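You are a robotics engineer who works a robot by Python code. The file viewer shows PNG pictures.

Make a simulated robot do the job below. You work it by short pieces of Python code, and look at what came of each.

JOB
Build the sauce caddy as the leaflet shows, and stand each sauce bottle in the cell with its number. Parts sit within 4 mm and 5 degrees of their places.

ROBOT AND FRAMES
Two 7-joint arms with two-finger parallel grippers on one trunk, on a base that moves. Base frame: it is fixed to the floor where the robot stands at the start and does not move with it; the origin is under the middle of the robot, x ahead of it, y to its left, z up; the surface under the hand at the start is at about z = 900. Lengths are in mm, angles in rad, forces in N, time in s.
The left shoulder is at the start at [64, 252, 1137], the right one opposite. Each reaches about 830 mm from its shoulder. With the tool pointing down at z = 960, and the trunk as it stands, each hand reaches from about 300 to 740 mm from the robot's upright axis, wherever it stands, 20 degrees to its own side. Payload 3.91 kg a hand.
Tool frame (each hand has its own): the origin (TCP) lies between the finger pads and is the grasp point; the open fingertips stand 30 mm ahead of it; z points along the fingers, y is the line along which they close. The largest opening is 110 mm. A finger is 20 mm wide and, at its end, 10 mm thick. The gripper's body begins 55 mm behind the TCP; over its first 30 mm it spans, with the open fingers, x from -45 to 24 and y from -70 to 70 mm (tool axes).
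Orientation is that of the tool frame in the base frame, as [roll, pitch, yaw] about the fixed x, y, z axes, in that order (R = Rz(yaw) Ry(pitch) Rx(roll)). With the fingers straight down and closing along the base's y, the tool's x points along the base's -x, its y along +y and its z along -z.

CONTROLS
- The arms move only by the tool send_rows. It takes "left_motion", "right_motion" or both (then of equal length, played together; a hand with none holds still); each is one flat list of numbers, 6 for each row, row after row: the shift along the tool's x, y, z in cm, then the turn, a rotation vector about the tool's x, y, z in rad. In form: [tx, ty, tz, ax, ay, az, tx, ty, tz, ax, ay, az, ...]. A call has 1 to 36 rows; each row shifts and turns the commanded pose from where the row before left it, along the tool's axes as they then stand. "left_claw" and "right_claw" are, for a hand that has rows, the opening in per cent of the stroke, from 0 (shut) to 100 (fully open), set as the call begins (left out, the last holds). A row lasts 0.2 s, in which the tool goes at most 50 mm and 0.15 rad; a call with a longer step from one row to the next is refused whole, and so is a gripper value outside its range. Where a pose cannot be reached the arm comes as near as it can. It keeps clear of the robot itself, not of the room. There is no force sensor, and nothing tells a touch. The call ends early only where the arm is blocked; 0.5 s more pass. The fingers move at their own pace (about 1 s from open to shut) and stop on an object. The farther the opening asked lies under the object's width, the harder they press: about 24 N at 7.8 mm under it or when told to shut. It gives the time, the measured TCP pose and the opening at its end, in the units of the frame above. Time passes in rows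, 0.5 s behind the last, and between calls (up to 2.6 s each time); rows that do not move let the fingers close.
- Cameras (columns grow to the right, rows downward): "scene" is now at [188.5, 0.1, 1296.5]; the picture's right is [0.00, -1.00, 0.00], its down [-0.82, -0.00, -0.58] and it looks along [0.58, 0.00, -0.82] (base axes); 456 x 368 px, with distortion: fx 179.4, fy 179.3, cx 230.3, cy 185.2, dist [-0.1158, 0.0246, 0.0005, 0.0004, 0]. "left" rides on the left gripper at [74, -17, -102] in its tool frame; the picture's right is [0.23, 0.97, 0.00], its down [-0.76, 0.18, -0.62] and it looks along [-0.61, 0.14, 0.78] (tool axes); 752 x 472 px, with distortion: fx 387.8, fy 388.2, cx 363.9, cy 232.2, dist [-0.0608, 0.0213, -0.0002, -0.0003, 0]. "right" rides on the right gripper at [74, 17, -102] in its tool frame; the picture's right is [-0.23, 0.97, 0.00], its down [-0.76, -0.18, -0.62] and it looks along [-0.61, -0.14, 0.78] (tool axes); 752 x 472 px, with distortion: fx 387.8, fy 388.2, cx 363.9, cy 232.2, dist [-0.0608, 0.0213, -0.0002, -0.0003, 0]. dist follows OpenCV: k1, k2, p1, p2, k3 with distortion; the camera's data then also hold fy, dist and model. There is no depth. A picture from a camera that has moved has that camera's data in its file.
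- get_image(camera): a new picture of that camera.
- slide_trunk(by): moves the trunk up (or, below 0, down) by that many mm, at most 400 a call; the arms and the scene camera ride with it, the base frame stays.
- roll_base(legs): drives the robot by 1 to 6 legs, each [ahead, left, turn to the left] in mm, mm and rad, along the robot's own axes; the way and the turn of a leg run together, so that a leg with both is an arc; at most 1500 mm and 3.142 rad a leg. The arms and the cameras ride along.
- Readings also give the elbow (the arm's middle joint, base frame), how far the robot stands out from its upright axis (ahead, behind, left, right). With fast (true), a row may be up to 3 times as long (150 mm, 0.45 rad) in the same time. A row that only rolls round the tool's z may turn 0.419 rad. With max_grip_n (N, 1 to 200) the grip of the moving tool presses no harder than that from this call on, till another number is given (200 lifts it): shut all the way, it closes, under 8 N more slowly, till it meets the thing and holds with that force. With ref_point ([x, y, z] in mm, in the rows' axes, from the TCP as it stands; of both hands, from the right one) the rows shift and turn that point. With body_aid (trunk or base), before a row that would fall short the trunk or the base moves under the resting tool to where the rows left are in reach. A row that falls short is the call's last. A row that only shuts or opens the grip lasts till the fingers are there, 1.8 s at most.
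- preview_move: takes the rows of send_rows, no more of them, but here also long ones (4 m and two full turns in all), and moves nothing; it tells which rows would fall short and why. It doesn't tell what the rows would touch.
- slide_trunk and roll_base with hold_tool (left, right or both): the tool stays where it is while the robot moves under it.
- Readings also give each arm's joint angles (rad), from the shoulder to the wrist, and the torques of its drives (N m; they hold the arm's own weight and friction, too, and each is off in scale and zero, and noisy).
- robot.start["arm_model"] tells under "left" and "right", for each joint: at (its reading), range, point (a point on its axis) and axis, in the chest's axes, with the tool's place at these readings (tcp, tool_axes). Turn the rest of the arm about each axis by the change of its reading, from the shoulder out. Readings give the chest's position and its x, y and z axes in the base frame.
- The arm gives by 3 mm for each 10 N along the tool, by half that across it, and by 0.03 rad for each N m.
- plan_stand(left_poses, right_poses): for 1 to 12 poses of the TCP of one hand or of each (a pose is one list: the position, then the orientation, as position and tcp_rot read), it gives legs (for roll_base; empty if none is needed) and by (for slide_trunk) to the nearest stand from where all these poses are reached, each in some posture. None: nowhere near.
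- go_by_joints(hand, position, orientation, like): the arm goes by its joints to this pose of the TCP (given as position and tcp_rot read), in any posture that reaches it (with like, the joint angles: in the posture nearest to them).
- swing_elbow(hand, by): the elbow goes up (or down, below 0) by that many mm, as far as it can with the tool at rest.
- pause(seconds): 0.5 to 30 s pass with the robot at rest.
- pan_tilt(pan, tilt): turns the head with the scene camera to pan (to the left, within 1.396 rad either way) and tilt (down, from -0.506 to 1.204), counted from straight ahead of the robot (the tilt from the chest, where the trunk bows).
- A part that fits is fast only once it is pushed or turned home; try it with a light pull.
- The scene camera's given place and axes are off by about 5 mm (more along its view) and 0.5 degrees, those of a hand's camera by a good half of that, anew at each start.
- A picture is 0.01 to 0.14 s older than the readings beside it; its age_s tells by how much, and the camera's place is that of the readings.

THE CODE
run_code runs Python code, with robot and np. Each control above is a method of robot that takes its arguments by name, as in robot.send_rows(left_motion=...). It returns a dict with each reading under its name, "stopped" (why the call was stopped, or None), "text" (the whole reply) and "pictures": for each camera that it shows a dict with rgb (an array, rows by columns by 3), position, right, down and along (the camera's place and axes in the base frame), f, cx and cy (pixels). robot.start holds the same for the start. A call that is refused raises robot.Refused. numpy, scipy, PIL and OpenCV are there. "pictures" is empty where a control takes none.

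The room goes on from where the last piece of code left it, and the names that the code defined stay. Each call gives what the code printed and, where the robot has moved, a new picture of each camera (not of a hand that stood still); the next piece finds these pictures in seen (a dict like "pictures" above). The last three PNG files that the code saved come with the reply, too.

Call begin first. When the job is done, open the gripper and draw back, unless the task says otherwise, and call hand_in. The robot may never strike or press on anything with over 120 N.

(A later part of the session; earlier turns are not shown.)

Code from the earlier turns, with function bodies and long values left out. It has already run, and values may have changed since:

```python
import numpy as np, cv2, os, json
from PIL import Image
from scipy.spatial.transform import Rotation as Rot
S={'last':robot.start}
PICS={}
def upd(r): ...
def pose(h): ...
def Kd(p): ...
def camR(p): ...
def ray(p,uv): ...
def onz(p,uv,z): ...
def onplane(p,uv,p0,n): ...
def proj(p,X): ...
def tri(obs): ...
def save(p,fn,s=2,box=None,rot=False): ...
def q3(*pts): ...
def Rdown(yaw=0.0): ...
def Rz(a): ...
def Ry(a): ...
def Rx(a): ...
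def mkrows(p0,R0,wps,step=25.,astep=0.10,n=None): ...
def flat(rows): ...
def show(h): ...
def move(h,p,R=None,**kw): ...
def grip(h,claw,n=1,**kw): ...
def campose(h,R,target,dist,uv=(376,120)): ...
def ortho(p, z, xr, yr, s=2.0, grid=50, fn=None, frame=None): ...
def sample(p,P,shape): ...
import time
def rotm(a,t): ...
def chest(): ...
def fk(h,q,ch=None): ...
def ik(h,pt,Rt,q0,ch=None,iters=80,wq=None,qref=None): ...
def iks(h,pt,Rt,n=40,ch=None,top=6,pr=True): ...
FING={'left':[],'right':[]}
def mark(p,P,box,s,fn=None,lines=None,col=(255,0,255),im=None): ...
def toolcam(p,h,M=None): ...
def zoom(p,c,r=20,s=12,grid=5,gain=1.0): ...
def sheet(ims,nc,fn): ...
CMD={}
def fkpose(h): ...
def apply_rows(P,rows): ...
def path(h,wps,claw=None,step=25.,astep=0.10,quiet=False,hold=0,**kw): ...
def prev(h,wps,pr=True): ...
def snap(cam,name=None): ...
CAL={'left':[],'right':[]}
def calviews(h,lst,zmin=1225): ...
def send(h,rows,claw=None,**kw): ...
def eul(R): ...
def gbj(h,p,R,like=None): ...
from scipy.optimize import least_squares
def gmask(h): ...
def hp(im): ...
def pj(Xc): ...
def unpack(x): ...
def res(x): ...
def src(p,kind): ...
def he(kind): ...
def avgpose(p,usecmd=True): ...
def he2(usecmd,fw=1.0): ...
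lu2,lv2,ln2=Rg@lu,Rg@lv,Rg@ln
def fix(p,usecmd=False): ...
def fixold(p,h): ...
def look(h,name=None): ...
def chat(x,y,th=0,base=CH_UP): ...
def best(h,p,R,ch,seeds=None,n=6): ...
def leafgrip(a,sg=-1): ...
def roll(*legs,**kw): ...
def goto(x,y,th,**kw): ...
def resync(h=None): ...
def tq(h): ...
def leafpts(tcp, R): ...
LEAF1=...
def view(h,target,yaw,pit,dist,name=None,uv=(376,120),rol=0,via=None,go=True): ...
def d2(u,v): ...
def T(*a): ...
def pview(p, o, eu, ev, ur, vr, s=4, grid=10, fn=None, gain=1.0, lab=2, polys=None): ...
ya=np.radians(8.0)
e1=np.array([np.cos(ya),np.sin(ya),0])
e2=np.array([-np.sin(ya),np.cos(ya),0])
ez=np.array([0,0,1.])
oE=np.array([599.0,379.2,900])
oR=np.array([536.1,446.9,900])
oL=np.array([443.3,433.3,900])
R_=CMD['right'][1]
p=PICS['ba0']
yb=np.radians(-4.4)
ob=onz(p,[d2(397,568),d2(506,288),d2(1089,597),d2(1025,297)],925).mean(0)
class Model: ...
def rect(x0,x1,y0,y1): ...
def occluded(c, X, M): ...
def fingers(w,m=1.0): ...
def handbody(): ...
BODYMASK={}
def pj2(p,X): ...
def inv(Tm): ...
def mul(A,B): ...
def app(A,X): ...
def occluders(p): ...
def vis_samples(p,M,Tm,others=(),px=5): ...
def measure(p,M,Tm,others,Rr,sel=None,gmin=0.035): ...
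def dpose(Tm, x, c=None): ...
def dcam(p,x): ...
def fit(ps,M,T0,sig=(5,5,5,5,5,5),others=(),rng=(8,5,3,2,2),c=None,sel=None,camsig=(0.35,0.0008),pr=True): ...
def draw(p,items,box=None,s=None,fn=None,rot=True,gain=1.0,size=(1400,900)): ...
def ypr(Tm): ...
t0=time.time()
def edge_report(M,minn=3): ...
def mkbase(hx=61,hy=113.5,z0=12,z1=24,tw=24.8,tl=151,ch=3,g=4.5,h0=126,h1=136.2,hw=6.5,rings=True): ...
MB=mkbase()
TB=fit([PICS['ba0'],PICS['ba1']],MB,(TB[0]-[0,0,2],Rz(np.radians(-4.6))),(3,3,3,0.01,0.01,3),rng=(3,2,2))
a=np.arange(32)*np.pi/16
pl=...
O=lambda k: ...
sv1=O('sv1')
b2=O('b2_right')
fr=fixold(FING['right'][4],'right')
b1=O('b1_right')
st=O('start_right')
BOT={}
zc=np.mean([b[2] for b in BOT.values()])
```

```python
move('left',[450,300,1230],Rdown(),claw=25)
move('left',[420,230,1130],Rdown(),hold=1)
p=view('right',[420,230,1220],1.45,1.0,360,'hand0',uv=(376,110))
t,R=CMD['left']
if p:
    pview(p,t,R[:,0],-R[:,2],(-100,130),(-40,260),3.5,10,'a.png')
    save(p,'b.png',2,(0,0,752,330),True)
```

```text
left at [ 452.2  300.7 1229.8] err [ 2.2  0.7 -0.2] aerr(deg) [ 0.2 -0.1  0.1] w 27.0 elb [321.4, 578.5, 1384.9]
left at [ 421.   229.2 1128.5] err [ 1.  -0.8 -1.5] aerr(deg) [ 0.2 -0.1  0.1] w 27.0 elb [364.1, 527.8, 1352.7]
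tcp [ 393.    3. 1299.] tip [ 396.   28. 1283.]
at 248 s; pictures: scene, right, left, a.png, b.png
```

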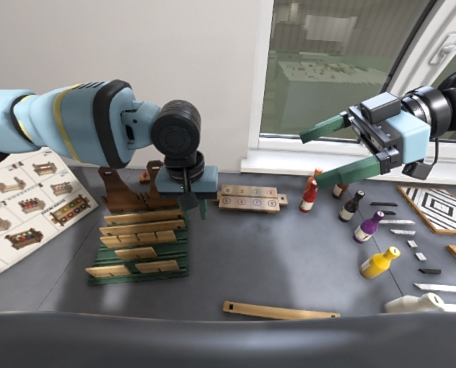

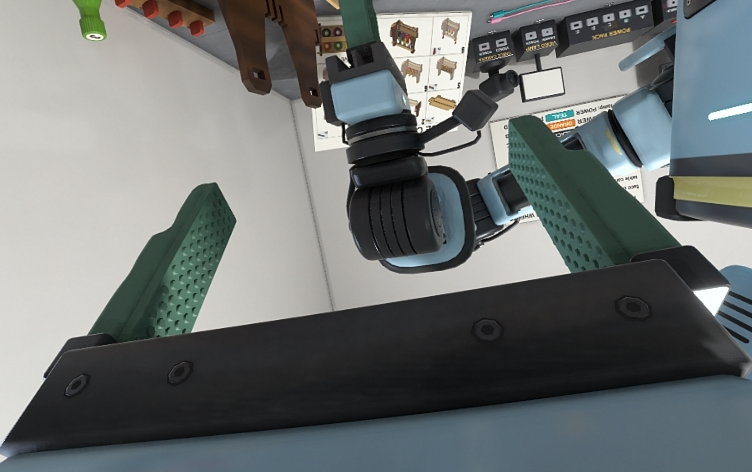

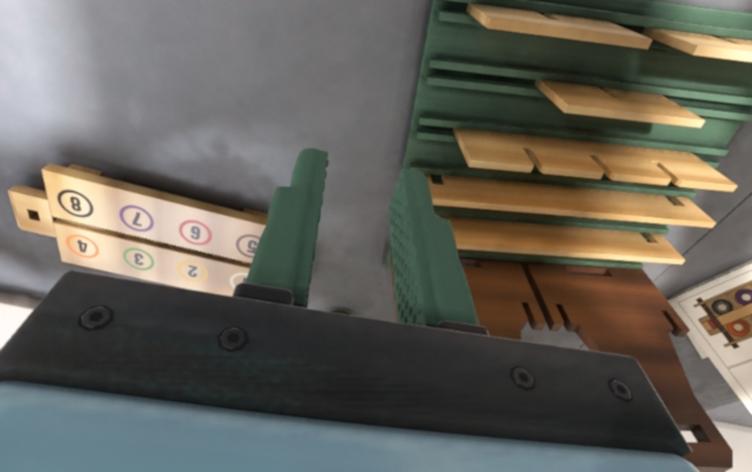

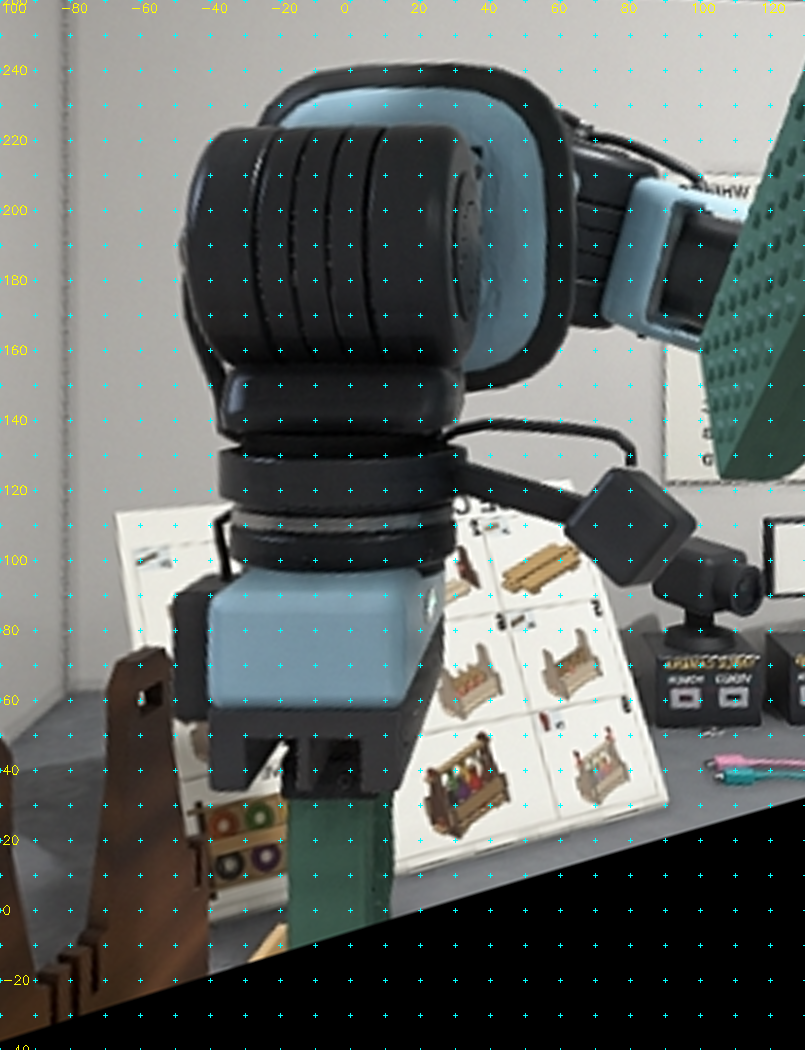

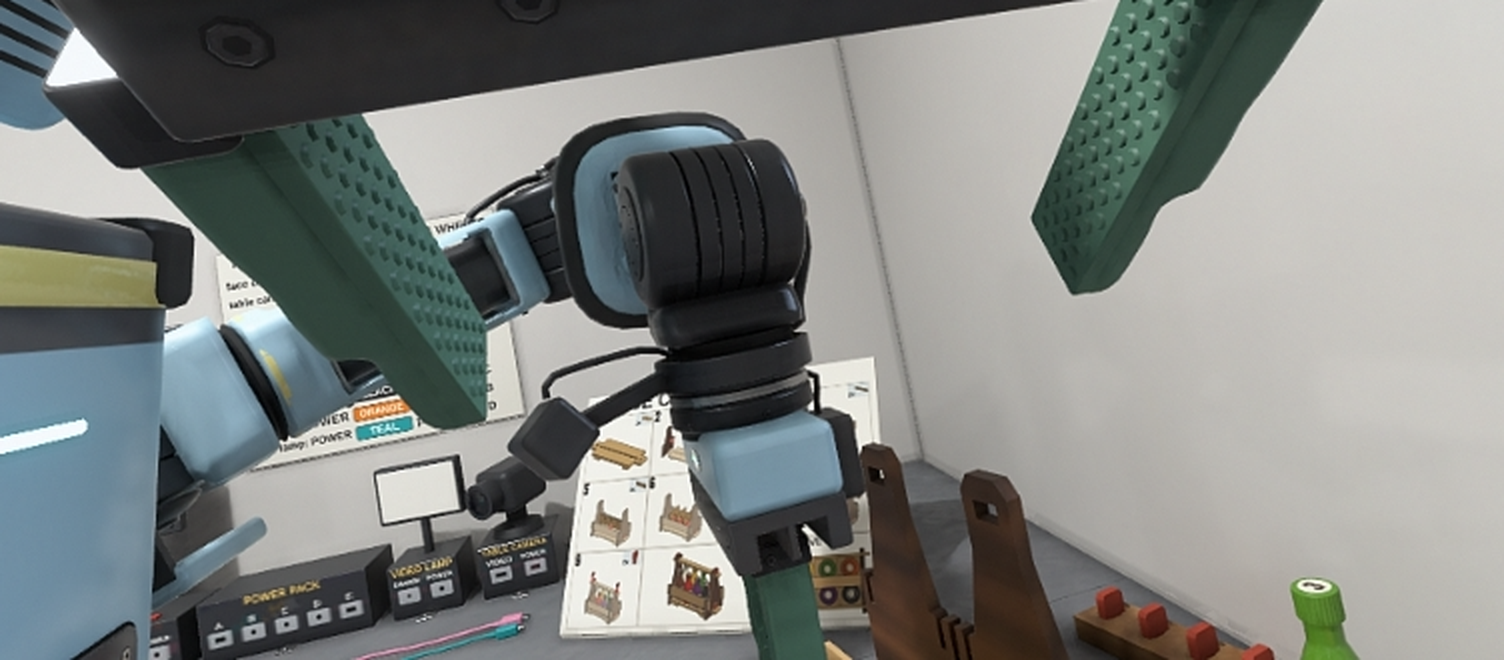

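```python
def gridpts(x0,x1,y0,y1,z0,z1,st=8):
    a=[np.linspace(u,v,max(2,int(np.ceil(abs(v-u)/st))+1)) for u,v in((x0,x1),(y0,y1),(z0,z1))];G=np.stack(np.meshgrid(*a,indexing='ij'),-1)
    m=np.ones(G.shape[:3],bool);m[1:-1,1:-1,1:-1]=False;return G[m]
def handpts(h,w):
    P={};F=[]
    for s in (-1,1):
        a=w/2+0.9;F+=[gridpts(-10,10,s*a,s*(a+10),6,30,5),gridpts(-10.5,10.5,s*a,s*(a+17),-45,4,7),gridpts(-13,13,s*(a+3),s*min(a+23,74),-55,-45,7)]
    P['finger']=(np.vstack(F),0)
    P['body']=(np.vstack([gridpts(-27,24,-65,65,-102,-53),gridpts(-45,-25,-25,25,-100,-57)]),0)
    sy=17 if h=='right' else -17
    P['cam']=(np.array([[81,sy,-110.]]),23);P['brk']=(np.array([[45,sy*0.5,-124.],[60,sy*.8,-135.],[78,sy,-134]]),10)
    P['flange']=(np.array([[0,0,-115.],[0,0,-130],[0,0,-150]]),37);P['wrist']=(np.array([[0,0,-190.]]),50)
    return P
WORLD={}
def wbox(name,c,half,yaw=0,R=None): WORLD[name]=('b',np.array(c,float),np.array(half,float),Rz(yaw) if R is None else R)
def wbottle(n,xy,z0=900):
    WORLD['bot%d'%n]=('c',np.array([xy[0],xy[1],z0]))
def sdf(o,X):
    if o[0]=='b':
        d=np.abs((X-o[1])@o[3])-o[2];return np.linalg.norm(np.maximum(d,0),axis=1)+np.minimum(d.max(1),0)
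    r=np.linalg.norm(X[:,:2]-o[1][:2],axis=1);z=X[:,2]-o[1][2];out=[]
    for rr,z0,z1 in ((23.5,0,92),(19,92,104),(13.5,104,140)):
        d=np.c_[r-rr,np.abs(z-(z0+z1)/2)-(z1-z0)/2];out.append(np.linalg.norm(np.maximum(d,0),axis=1)+np.minimum(d.max(1),0))
    return np.min(out,0)
def armpts(h,q):
    _,_,pts,_=fk(h,q);sh,el,wr=pts[1],pts[3],pts[5]
    return {'fore':(np.array([wr+(el-wr)*t for t in (0.27,0.4)]),60),'fore2':(np.array([wr+(el-wr)*t for t in (0.55,0.7,0.85,1)]),55),'upper':(np.array([sh+(el-sh)*t for t in (0.3,0.5,0.7)]),55)}
def allpts(h,t,R,w,q,held=None):
    P={k:(v[0]@R.T+t,v[1]) for k,v in handpts(h,w).items()}
    if q is not None: P.update(armpts(h,q))
    if held is not None: P['held']=(held@R.T+t,0)
    return P
from scipy.spatial import cKDTree
def check(h,wps,w=None,ignore=(),held=None,thr=25,start=None,pr=True,step=12,other=True):
    w=S['last'][h+'_width'] if w is None else w
    P=start or CMD[h];q=np.array(S['last'][h+'_joint angles']);res={};o='left' if h=='right' else 'right'
    OP=allpts(o,*CMD[o],S['last'][o+'_width'],S['last'][o+'_joint angles']);OT={k:(cKDTree(v[0]),v[1]) for k,v in OP.items()}
    for r in mkrows(P[0],P[1],wps,step,0.07):
        P=apply_rows(P,[r]);q,e=ik(h,P[0],P[1],q,iters=10)
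        for k,(X,rad) in allpts(h,P[0],P[1],w,q,held).items():
            c=X.mean(0,keepdims=True);ext=np.linalg.norm(X-c,axis=1).max()+rad
            for n,ob in WORLD.items():
                if any(n.startswith(i) for i in ignore if isinstance(i,str)) or any(i[0]==k and n.startswith(i[1]) for i in ignore if not isinstance(i,str)): continue
                if sdf(ob,c)[0]-ext>thr: continue
                d=sdf(ob,X).min()-rad
                if d<res.get((k,n),(thr,))[0]: res[(k,n)]=(round(float(d),1),P[0].round().tolist())
            if other:
                for n,(tr,r2) in OT.items():
                    d=tr.query(X[::3])[0].min()-rad-r2
                    if d<res.get((k,'other'),(thr,))[0]: res[(k,'other')]=(round(float(d),1),P[0].round().tolist())
    if pr:
        for k,v in sorted(res.items(),key=lambda a:a[1][0])[:6]: print('  near',h,k,v)
    return min([v[0] for v in res.values()]+[thr])
def go(h,wps,claw=None,mind=6,ignore=(),held=None,w=None,**kw):
    if isinstance(wps,tuple): wps=[wps]
    R=CMD[h][1];W=[]
    for p_,R_ in wps: R=R if R_ is None else R_;W.append((np.array(p_,float),R))
    if w is None: w=max(S['last'][h+'_width'],0 if claw is None else claw*1.1)
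    d=check(h,W,w,ignore,held)
    if d<mind: raise RuntimeError('too near: %s'%d)
    if not prev(h,W,False): prev(h,W);raise RuntimeError('not in reach')
    kw.setdefault('hold',1);r=path(h,W,claw=claw,**kw)
    if r.get('bad'): raise RuntimeError('move fell short')
    return r
def view(h,target,yaw,pit,dist,name=None,uv=(376,120),rol=0,via=None,mind=10,**kw):
    R=Rz(yaw)@Ry(-pit)@Rx(rol)@Rdown();t=campose(h,R,target,dist,uv)
    go(h,(via or [])+[(t,R)],mind=mind,hold=2,quiet=True,**kw);return look(h,name)
tw=np.radians(-4.4)
wbox('table',[520,0,880],[345,1500,20],tw)
wbox('wall',[822+100,0,1300],[100,1500,600],tw)
wbox('sill',[815,-500,965],[50,620,20],tw)
for n,b in BOT.items(): wbottle(n,b)
def wpanel(name,Tm):
    # panel frame: x across, y thickness, z up
    for i,(hx,z0,z1) in enumerate(((72,0,96),(46,96,120),(39,120,145),(32,145,167),(26,167,222))): wbox(name+'_%d'%i,app(Tm,[0,0,(z0+z1)/2]),[hx,6,(z1-z0)/2],R=Tm[1])
RR=Rz(ya-np.pi/2)   # board frame in the rack: x along the board (to the right), y away from the robot
wpanel('E1',(oE+6*e1+[0,0,6],RR));wpanel('E2',(oE+6*e1+150*e2+[0,0,6],RR))
wbox('rail2',oR+3*e1+[0,0,31],[140,3,26],R=RR);wbox('rail1',[493,440,931],[140,3,26],R=RR);wbox('long',oL+3*e1+[0,0,39],[113,3,34],R=RR)
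wbox('crossM',[400,426.5,936],[55,3,33],R=RR);wbox('crossR',[362,351,936],[55,3,33],R=RR);wbox('crossL',[343,488,936],[55,3,33],R=RR)
wbox('rack',[474,441,907],[152,152,8],R=RR)
wbox('holder',[790,460,928],[25,105,28],0.12)
wbox('handle',[254,16,906],[12,152,6],-0.12)
Pl=leafpts(LEAF1['gp'],LEAF1['R']);Rl_=Rz(1.1)@np.stack([lv2,-lu2,ln2],1);wbox('leaflet',Pl[:4].mean(0),[150,210,4],R=Rl_)
def wbase(Tm): wbox('base_p',app(Tm,[0,0,12]),[61,113.5,12],R=Tm[1]);wbox('base_t',app(Tm,[0,0,18]),[25,151,6],R=Tm[1])
wbase(TB)
gB=np.array([0,136,37.]);RgB=Rdown(np.pi/2)
pg,Rg_=app(TB,gB),TB[1]@RgB
TBn=(np.array([440,45,TB[0][2]]),np.eye(3))
W=[([560,200,1100],Rg_),(pg+[0,0,70],Rg_),(pg,Rg_),(pg+[-40,-15,0],Rg_),(app(TBn,gB),RgB)]
go('right',[([380,-150,1250],Rdown(0.5))])
print(check('left',W,70,ignore=[('finger','base')]));prev('left',W)
```

```text
right at [ 382.2 -152.1 1248.4] err [ 2.2 -2.1 -1.6] aerr(deg) [ 0.2  0.3 -0.3] w 110.0 elb [202.2, -389.7, 1358.5]
  near left ('finger', 'table') (6.3, [662.0, 208.0, 936.0])
6.3
every row is in reach
at 252 s; pictures: scene, right
```

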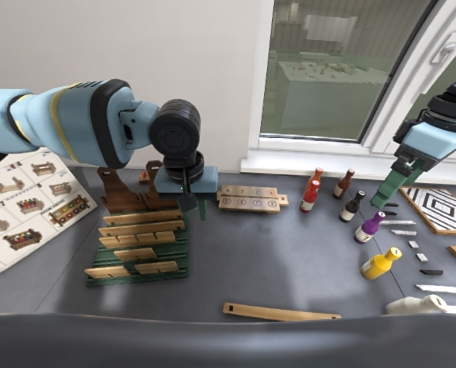

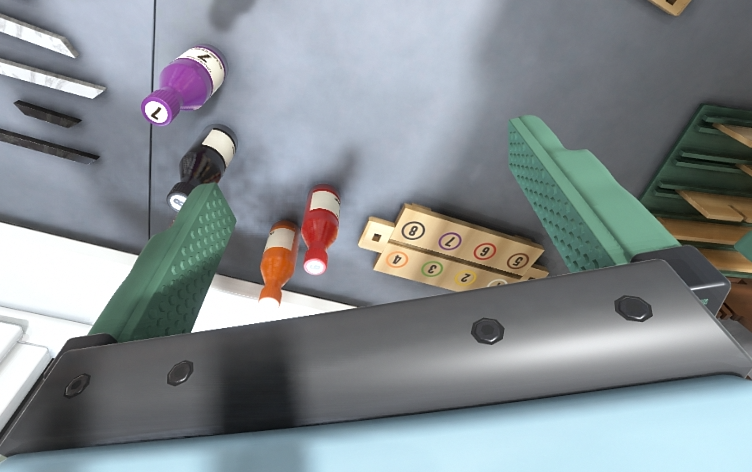

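```python
go('left',W[:2],claw=65)
p=look('left');Tt=fit([p],MB,TB,(3,3,3,0.01,0.01,1));print(ypr(Tt))
pg=app(Tt,gB);pg[2]=TB[0][2]+37;Rg_=Tt[1]@RgB
go('left',(pg,Rg_),ignore=[('finger','base'),('finger','table')],step=12)
p=look('left');draw(p,[(MB,Tt)],fn='a.png');
```

```text
left at [ 662.9  207.9 1003.6] err [ 0.7 -0.2 -2.7] aerr(deg) [-0.1  0.1  0. ] w 71.8 elb [403.6, 361.6, 1247.9]
fit n [309] med [0.34] d [ 0.29 -1.64  0.27 -0.    0.   -0.01] sd [0.43 0.39 0.39 0.01 0.01 0.19]
p [651.25  70.88 899.62] rpy(deg) [ 0.   -0.   -4.67]
left at [662.5 203.9 935.1] err [ 0.2 -2.5 -1.2] aerr(deg) [-0.1  0.1  0.1] w 71.8 elb [396.0, 338.3, 1200.5]
at 258 s; pictures: scene, left, a.png
```

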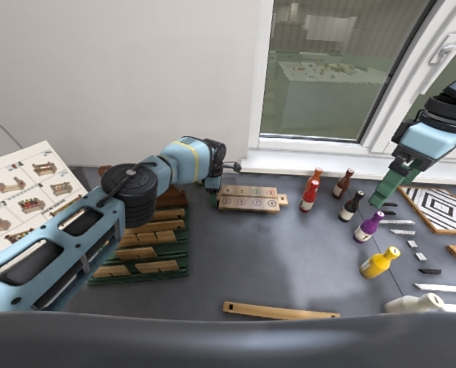

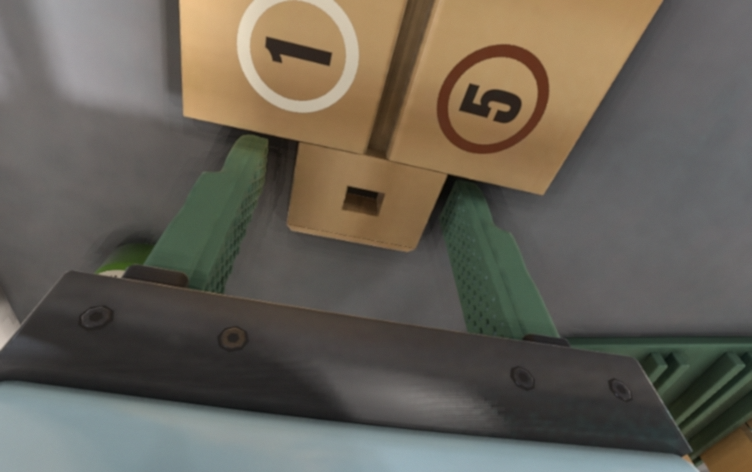

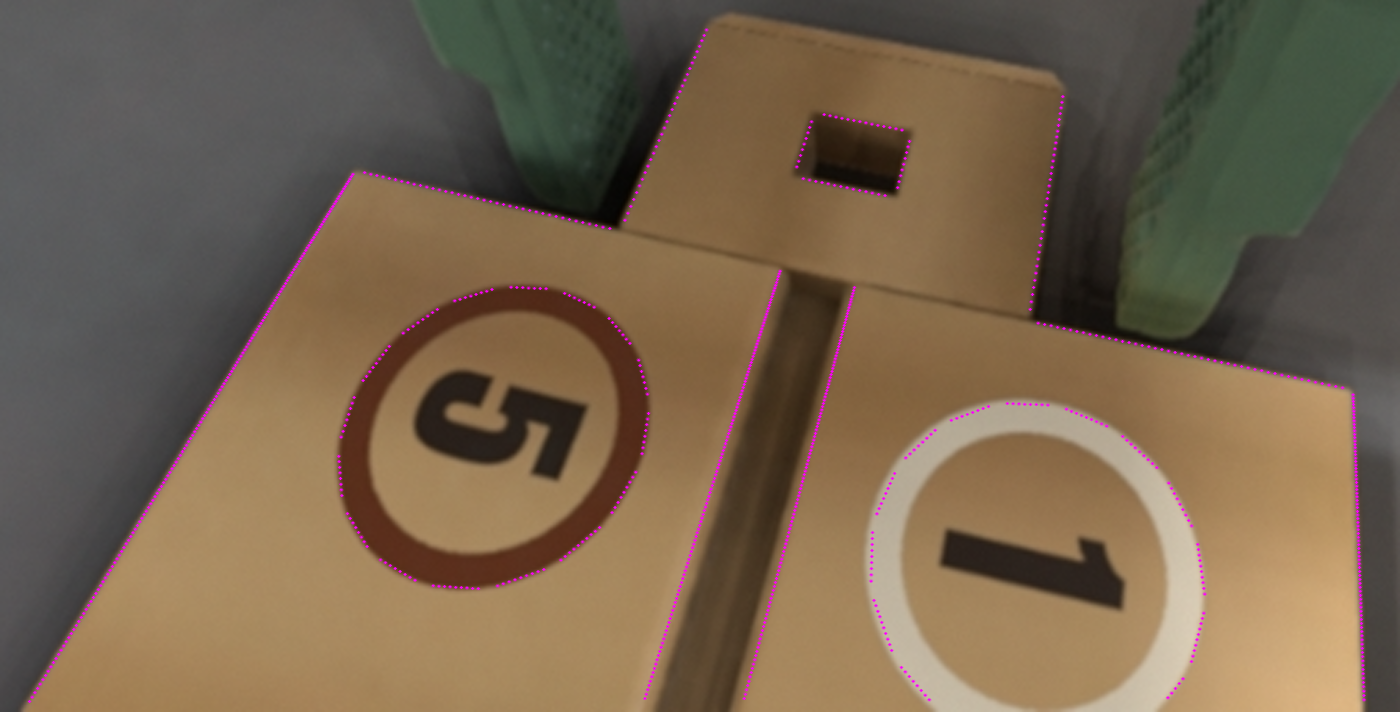

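```python
t0=tq('left');grip('left',0,4);print(t0,tq('left'))
WORLD.pop('base_p');WORLD.pop('base_t')
go('left',(pg+[-30,-8,0.5],Rg_),ignore=[('finger','table')],step=5);print(tq('left'))
p=look('left');Tt=fit([p],MB,(Tt[0]+[-30,-8,0],Tt[1]),(3,3,3,1,1,3));print(ypr(Tt))
```

```text
left w 50.0
[20.39  0.1   3.26 -2.03  0.04  0.06 -0.04] [ 2.072e+01 -2.000e-02  3.440e+00 -1.610e+00  3.000e-02  2.700e-01
  7.000e-02]
left at [633.3 197.2 936.5] err [ 1.  -1.2 -0.3] aerr(deg) [-0.  -0.   0.3] w 50.0 elb [403.5, 378.2, 1220.5]
[ 2.117e+01  2.300e-01  5.470e+00 -2.220e+00  1.100e-01  1.000e-02
 -1.700e-01]
fit n [417] med [0.19] d [2.76 0.36 1.   0.26 0.55 0.69] sd [0.38 0.37 0.45 0.32 0.18 0.15]
p [624.03  63.02 900.62] rpy(deg) [ 0.15  0.32 -4.27]
at 261 s; pictures: scene, left
```

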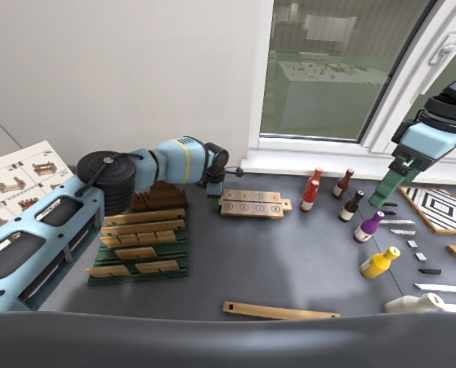

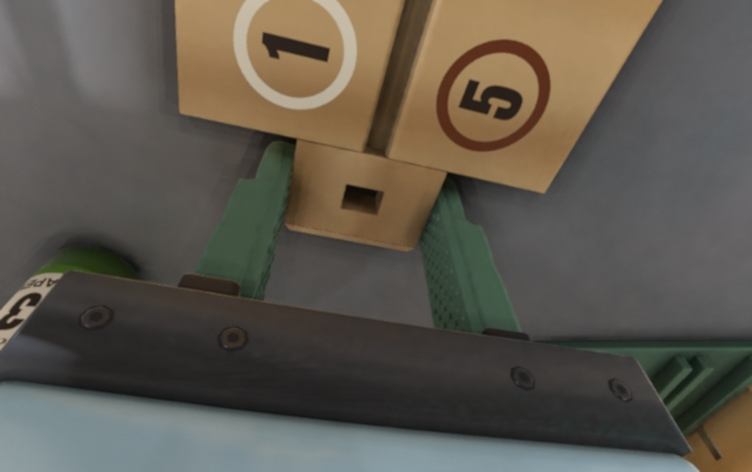

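```python
tgt=app(TBn,gB);tgt[2]=CMD['left'][0][2]
go('left',(tgt,RgB),ignore=[('finger','table')],step=10,astep=0.02)
go('left',(tgt+[0,0,-0.5],RgB),ignore=[('finger','table')])
grip('left',65,3)
go('left',(tgt+[0,0,110],RgB),ignore=[('finger','table')])
pl_=look('left')
go('left',([420,260,1200],Rdown(0.3)))
p=view('right',[440,45,920],0.2,0.2,320,'ba2')
TB=fit([p,pl_],MB,TBn,(3,3,2,0.01,0.01,3));print(ypr(TB));wbase(TB);draw(fit.ps[0],[(MB,TB)],fn='a.png');
```

```text
left at [441.  180.8 935. ] err [ 1.  -0.2 -1.8] aerr(deg) [-0.3  0.   0. ] w 50.0 elb [387.9, 378.3, 1357.6]
left at [441.  180.7 935. ] err [ 1.  -0.3 -1.3] aerr(deg) [-0.3  0.   0. ] w 50.0 elb [386.0, 376.9, 1358.3]
left w 71.9
left at [ 441.5  179.3 1046.1] err [ 1.5 -1.7 -0.7] aerr(deg) [0.2 0.  0. ] w 71.9 elb [360.1, 410.7, 1425.0]
left at [ 421.2  258.7 1199.2] err [ 1.2 -1.3 -0.8] aerr(deg) [-0.1 -0.  -0.2] w 71.9 elb [307.0, 544.1, 1446.3]
fit n [492, 215] med [0.17, 0.31] d [ 1.14  0.95 -0.19  0.   -0.    0.24] sd [0.29 0.3  0.34 0.01 0.01 0.1 ]
p [441.14  45.95 899.16] rpy(deg) [ 0.   -0.    0.14]
at 275 s; pictures: scene, right, left, a.png
```

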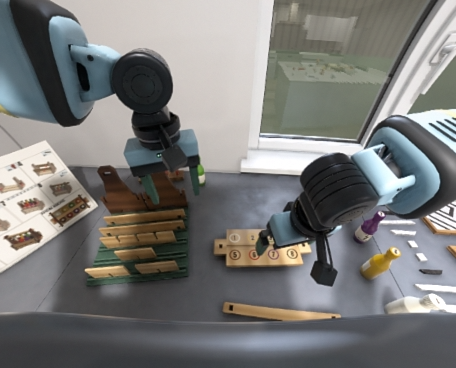

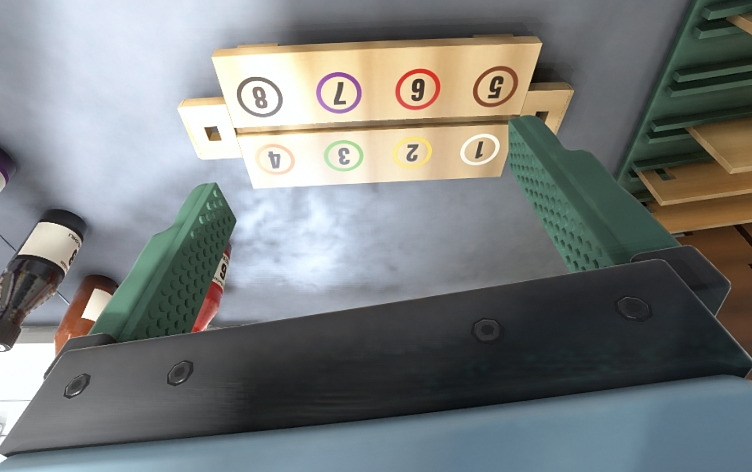

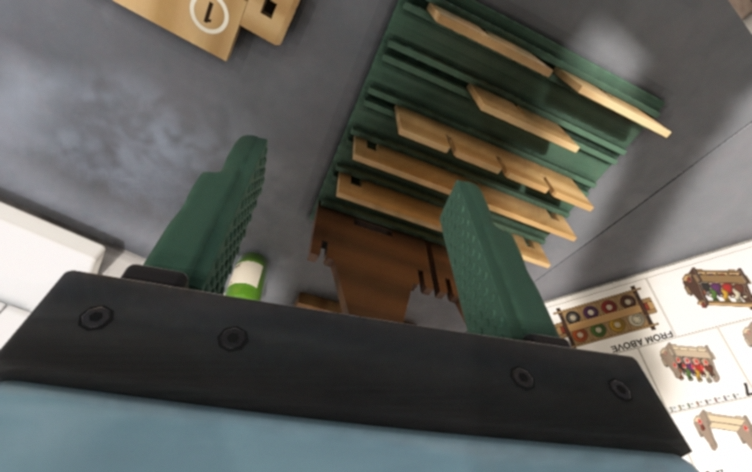

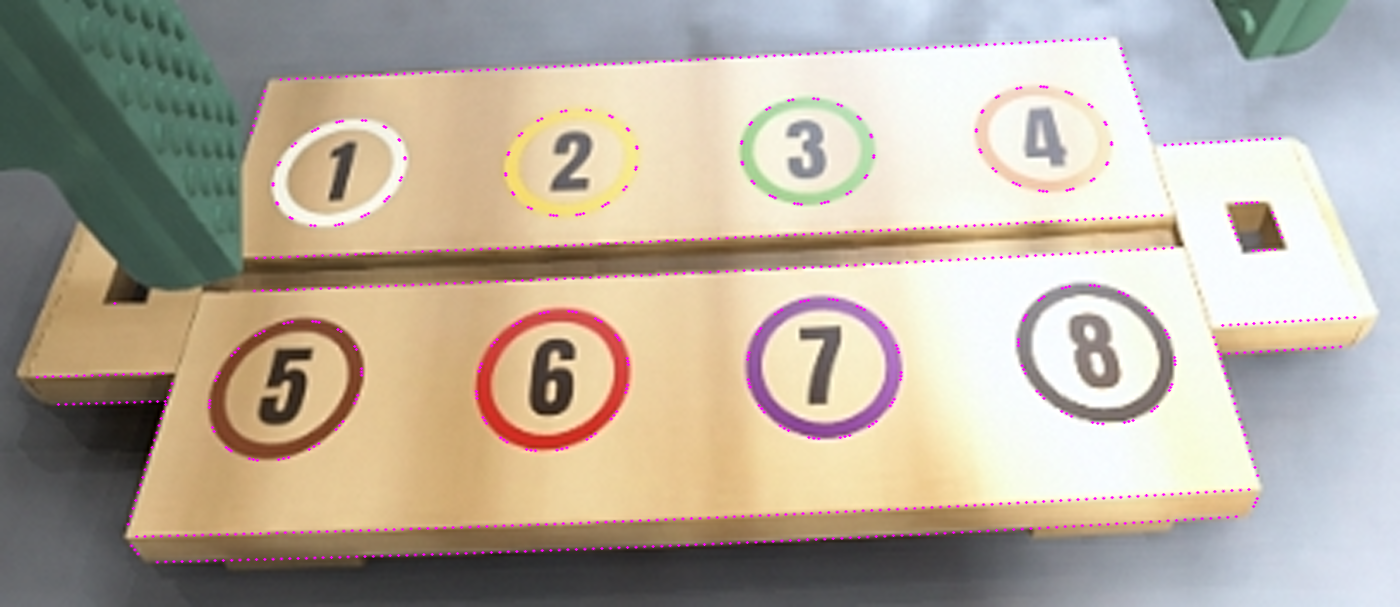

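```python
PP_=dict(hx=72,zs=95,sl=58.3,sw=3.4,zb=70,xn=26,zn=165.3,zc=208.7,xt=16,zt=220.4,xs=46,mw=25.3,m0=11.5,m1=24.5,hw=12.5,h0=190.4,h1=203.6,th=6)
def mkpanel(**kw):
    d=dict(PP_);d.update(kw);g=type('o',(),d)
    half=[(g.hx,0),(g.hx,g.zs),(g.sl+g.sw+2,g.zs),(g.sl+g.sw,g.zs-3.5),(g.sl+g.sw,g.zb),(g.sl-g.sw,g.zb),(g.sl-g.sw,g.zs-3.5),(g.sl-g.sw-2,g.zs),(g.xs,g.zs),(g.xn,g.zn),(g.xn,g.zc),(g.xt,g.zt)]
    out=half+[(-x,z) for x,z in half[::-1]]
    M=Model().prism([out,rect(-g.mw,g.mw,g.m0,g.m1),rect(-g.hw,g.hw,g.h0,g.h1)],lambda u,v,a:(u,a,v),-g.th,g.th);M.out=[out,rect(-g.mw,g.mw,g.m0,g.m1),rect(-g.hw,g.hw,g.h0,g.h1)];return M
MP=mkpanel()
rackocc=[(Model().box(-152,152,-14,-6.5,0,8).box(-150,150,-62,-54,0,51),(oE+6*e1+75*e2+[0,0,7],RR))]
ps=[PICS[k] for k in ('rk0','rk1','rk2','rk4')]
TE1=(oE+6*e1+[0,0,7],RR);TE2=(oE+6*e1+150*e2+[0,0,7],RR)
TE1=fit(ps,MP,TE1,(3,3,3,2,1,2),others=rackocc+[(MP,TE2)],rng=(4,3,2,2),c=[0,0,100]);print(ypr(TE1));fp=fit.ps
TE2=fit(ps,MP,TE2,(3,3,3,2,1,2),others=rackocc+[(MP,TE1)],rng=(5,3,2,2),c=[0,0,100]);print(ypr(TE2))
pview(fp[3],app(TE1,[0,-6,0]),TE1[1][:,0],ez,(-80,80),(10,230),5,10,'a.png',1.4,polys=MP.out)
draw(fp[2],[(MP,TE1),(MP,TE2)]+rackocc,fn='b.png',gain=1.3);
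```

```text
fit n [58, 119, 188, 211] med [0.13, 0.14, 0.28, 0.16] d [-0.19 -0.19  0.05 -0.11  0.06  0.49] sd [0.23 0.27 0.27 0.16 0.09 0.19]
p [604.62 380.25 907.05] rpy(deg) [-6.000e-02  4.000e-02 -8.172e+01]
fit n [42, 70, 93, 116] med [0.56, 0.52, 0.45, 0.4] d [ 0.45 -4.3   2.5  -0.24 -1.23  2.77] sd [0.34 0.4  0.38 0.3  0.23 0.3 ]
p [579.82 526.28 909.5 ] rpy(deg) [ -0.15  -0.7  -80.41]
at 275 s; pictures: a.png, b.png
```

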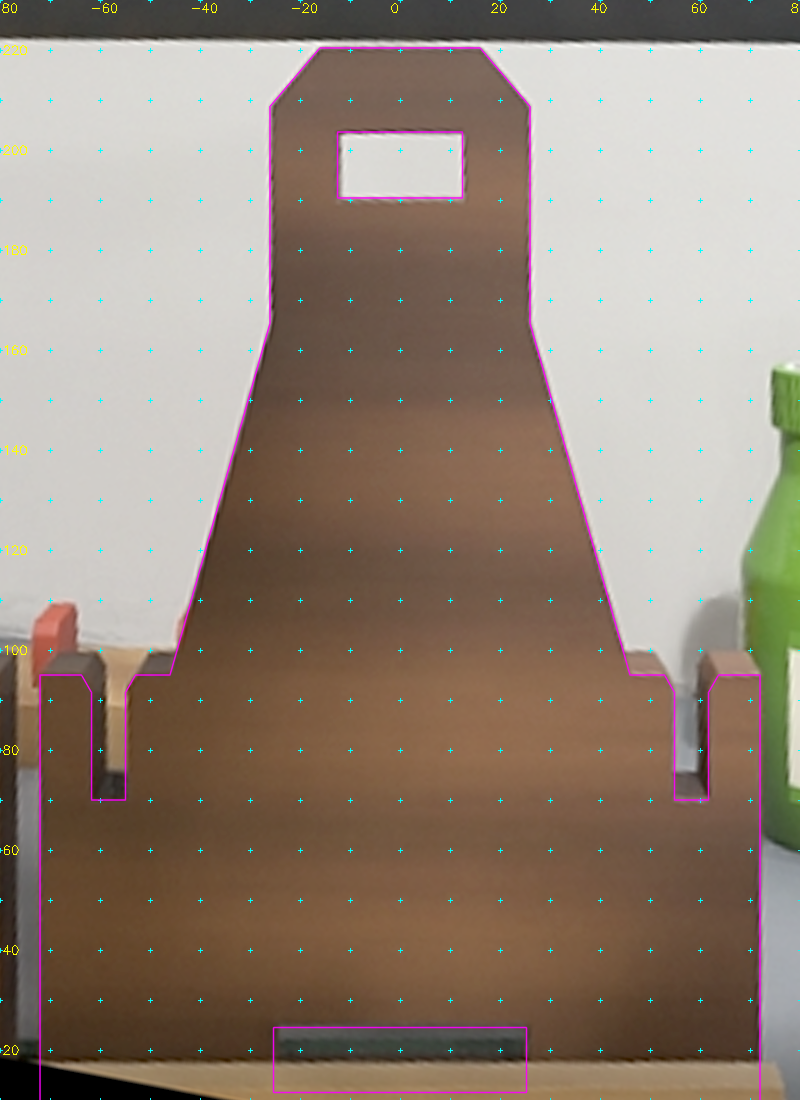

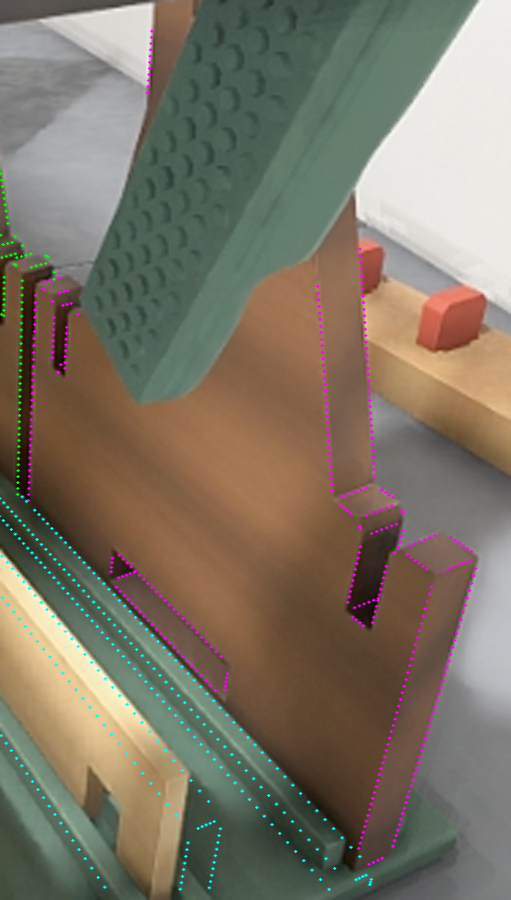

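```python
def fitm(ps,objs,others=(),rng=(6,4,3,2,2),camsig=(0.4,0.0009),pr=True):
    # objs: list of dict(M,T,sig,c,sel); one shared correction for each camera
    ps=list(ps);no=len(objs);nv=len(ps);cs=np.repeat(camsig,3)+1e-9;x=np.zeros(6*no+6*nv)
    SG=[np.maximum(np.array(o.get('sig',(3,3,3,2,2,2)),float),1e-3) for o in objs]
    for p in ps:
        if 'lg' not in p: p['lg']=cv2.GaussianBlur(np.sqrt(p['rgb'].astype(np.float32)/255+0.02),(0,0),0.5)
    TS=lambda x:[dpose(o['T'],x[6*k:6*k+6]*SG[k],o.get('c')) for k,o in enumerate(objs)]
    CS=lambda x:[dcam(p,x[6*no+6*i:6*no+6*i+6]*cs) for i,p in enumerate(ps)]
    for Rr in rng:
        Ts=TS(x);cams=CS(x);ms=[];fs=max(0.35,Rr/5)
        for i,p in enumerate(cams):
            for k,o in enumerate(objs):
                m=measure(p,o['M'],Ts[k],list(others)+[(objs[j]['M'],Ts[j]) for j in range(no) if j!=k],Rr,o.get('sel'))
                if m is not None and len(m['X']): ms.append((i,k,m))
        def raw(x):
            Ts=TS(x);cams=CS(x);return [((pj2(cams[i],app(Ts[k],m['X']))-m['q'])*m['n']).sum(1) for i,k,m in ms]
        Wt=np.concatenate([m['w'] for _,_,m in ms])
        def f(x):
            r=np.concatenate(raw(x));return np.r_[Wt*np.sign(r)*fs*np.sqrt(np.log1p((r/fs)**2))/0.8,x]
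        so=least_squares(f,x,method='lm',max_nfev=20*len(x));x=so.x
    rs=raw(x);Cov=np.linalg.inv(so.jac.T@so.jac);fitm.ps=CS(x);fitm.ms=ms;fitm.rs=rs;fitm.x=x
    if pr:
        for k in range(no):
            print(' obj',k,[(i,len(r),round(float(np.median(np.abs(r))),2)) for (i,kk,m),r in zip(ms,rs) if kk==k],'d',(x[6*k:6*k+6]*SG[k]).round(2),'sd',(np.sqrt(np.diag(Cov))[6*k:6*k+6]*SG[k]).round(2))
        print(' cams',[(x[6*no+6*i:6*no+6*i+3]*cs[:3]).round(1).tolist() for i in range(nv)])
    return TS(x)
def rel(A,B,c=(0,0,0)):
    Tm=mul(inv(A),B);return 'pt '+str(app(Tm,c).round(2))+' rot(deg) '+str(Rot.from_matrix(Tm[1]).as_rotvec(degrees=True).round(2))
FLAT=(2,2,1,0.01,0.01,2)
def wdel(pre):
    for k in [k for k in WORLD if k.startswith(pre)]: WORLD.pop(k)
# tool in the panel's frame: fingers down, camera at the panel's -x side
GP=(np.array([0,0,186.]),Rdown())
Tg=mul(TE1,GP);print(Tg[1].round(2))
go('right',([400,-80,1180],Rdown(0.3)))
go('left',[(Tg[0]+[-30,0,110],Tg[1]),(Tg[0]+[0,0,85],Tg[1])],claw=45)
p=look('left');TE1b,=fitm([p],[dict(M=MP,T=TE1,sig=(2,2,1,0.3,0.3,0.5),c=[0,0,150])],rng=(4,3,2,2));draw(fitm.ps[0],[(MP,TE1b)],fn='a.png');
```

```text
[[-0.14  0.99 -0.  ]
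 [ 0.99  0.14  0.  ]
 [ 0.   -0.   -1.  ]]
right at [ 400.8  -80.7 1179.8] err [ 0.8 -0.7 -0.2] aerr(deg) [ 0.4  0.1 -0.2] w 110.0 elb [255.7, -352.7, 1367.8]
left at [ 605.7  381.2 1177.1] err [ 0.9  1.  -1. ] aerr(deg) [ 0.  -0.  -0.1] w 49.6 elb [350.2, 553.1, 1352.8]
 obj 0 [(0, 91, 0.23)] d [ 0.12 -1.46 -0.18  0.07  0.02 -0.16] sd [0.68 0.46 0.85 0.16 0.29 0.34]
 cams [[0.1, 0.0, 0.0]]
at 281 s; pictures: scene, right, left, a.png
```

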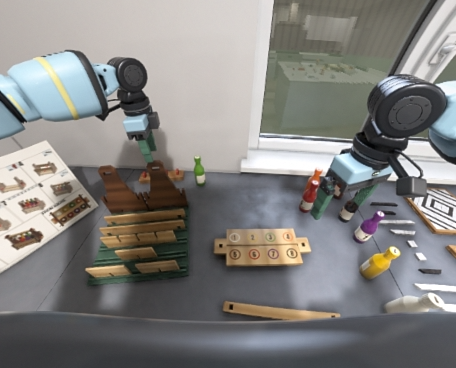

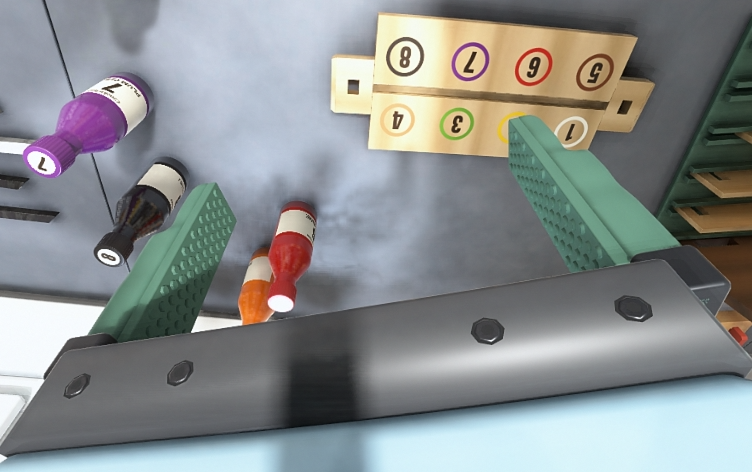

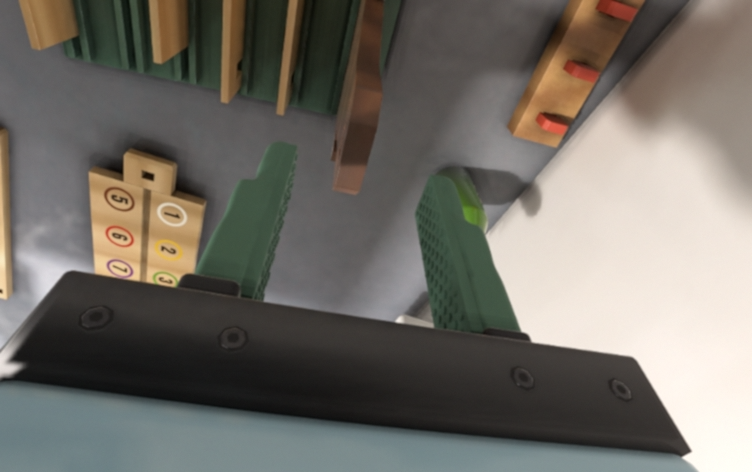

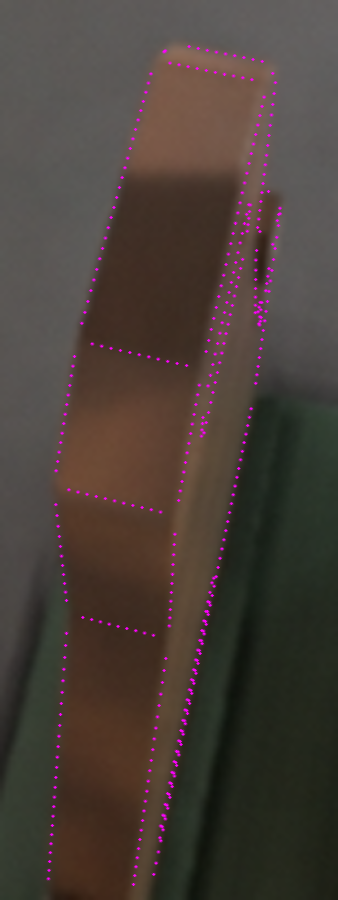

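```python
TE1=(TE1[0]+TE1[1]@np.array([0,-1.3,0]),Rz(np.radians(-81.8)));Tg=mul(TE1,GP)
go('left',Tg,ignore=[('finger','E1')],step=12,hold=2)
p0=look('left');t0=tq('left');grip('left',0,4);t1=tq('left');p1=look('left');print(t0,t1)
wdel('E1')
go('left',(Tg[0]+[0,0,20],Tg[1]),step=4);print(tq('left'))
go('left',(Tg[0]+[0,0,105],Tg[1]),step=15);print(tq('left'))
```

```text
near left ('body', 'E1_4') (18.1, [603.0, 380.0, 1093.0])
left at [ 604.5  379.  1093.3] err [ 1.2 -1.1  0.2] aerr(deg) [0.1 0.  0.1] w 49.6 elb [358.3, 563.4, 1316.1]
left w 11.9
[ 1.822e+01 -3.600e-01  7.480e+00 -1.970e+00  3.000e-02  1.000e-02
 -6.000e-02] [18.63 -0.48  7.55 -2.06 -0.04  0.06 -0.06]
left at [ 605.8  380.8 1112.7] err [ 2.5  0.7 -0.4] aerr(deg) [0.1 0.  0.1] w 11.9 elb [355.2, 558.5, 1327.0]
[ 1.905e+01 -1.190e+00  8.050e+00 -2.270e+00  4.000e-02  1.000e-02
 -5.000e-02]
left at [ 604.9  379.4 1198.3] err [ 1.6 -0.7  0.2] aerr(deg) [0.1 0.  0.1] w 11.9 elb [350.3, 551.1, 1360.9]
[18.72 -1.53  7.83 -2.61 -0.04 -0.04 -0.02]
at 288 s; pictures: scene, left
```

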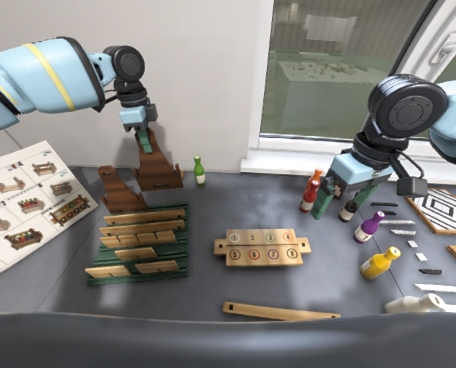

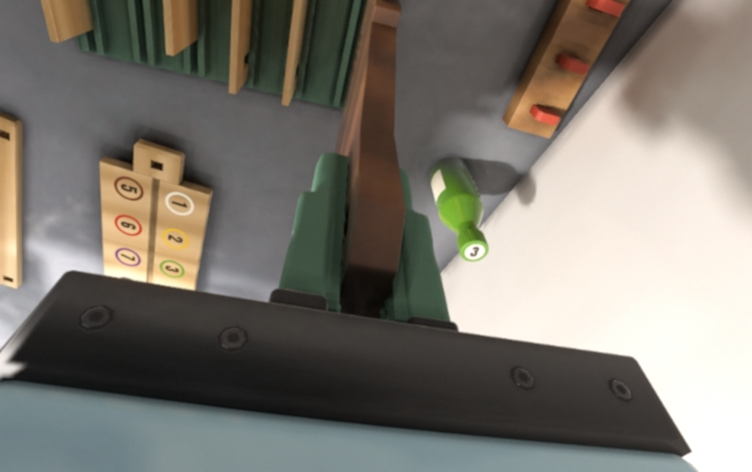

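```python
def modelpts(M,st=10):
    return np.vstack([a+(b-a)*np.linspace(0,1,max(2,int(np.linalg.norm(b-a)/st)+1))[:,None] for a,b in M.E])
HP=inv(GP)   # panel in the tool
heldP=app(HP,modelpts(MP))
def toolfor(Tpart,H): return mul(Tpart,inv(H))
Tp=mul(TB,(np.array([0,170,30.]),np.eye(3)));Tt=toolfor(Tp,HP)
go('left',[([530,290,1200],Rdown(-0.8)),(Tt[0]+[0,0,80],Tt[1]),Tt],held=heldP,step=20)
p=view('right',app(TB,[0,165,85]),1.35,0.75,300,'pn0')
Ts=fitm([p],[dict(M=MB,T=TB,sig=FLAT),dict(M=MP,T=Tp,sig=(3,3,3,1,1,1),c=[0,0,186])]);print(rel(Ts[0],Ts[1]))
draw(fitm.ps[0],[(MP,Ts[1]),(MB,Ts[0])],fn='a.png',gain=1.3)
pview(fitm.ps[0],app(Ts[1],[0,-6,0]),-Ts[1][1][:,0],Ts[1][1][:,2],(-80,80),(-10,50),9,5,'b.png',1.4,polys=MP.out);
```

```text
near left ('held', 'base_t') (14.3, [441.0, 216.0, 1115.0])
  near left ('held', 'E2_0') (17.1, [596.0, 371.0, 1198.0])
left at [ 442.5  215.6 1116.9] err [ 1.8 -0.4  1.7] aerr(deg) [ 0.   0.  -0.1] w 11.9 elb [352.4, 495.9, 1403.9]
 obj 0 [(0, 109, 0.05)] d [-0.14  0.63  0.62  0.   -0.    0.17] sd [0.73 0.68 0.57 0.01 0.01 0.4 ]
 obj 1 [(0, 193, 0.11)] d [ 1.59  1.08  2.16 -0.21 -0.03 -0.05] sd [0.49 0.87 0.48 0.46 0.18 0.38]
 cams [[-0.0, -0.0, -0.1]]
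pt [  2.08 170.05  31.53] rot(deg) [-0.12 -0.02 -0.13]
at 296 s; pictures: scene, right, left, a.png, b.png
```

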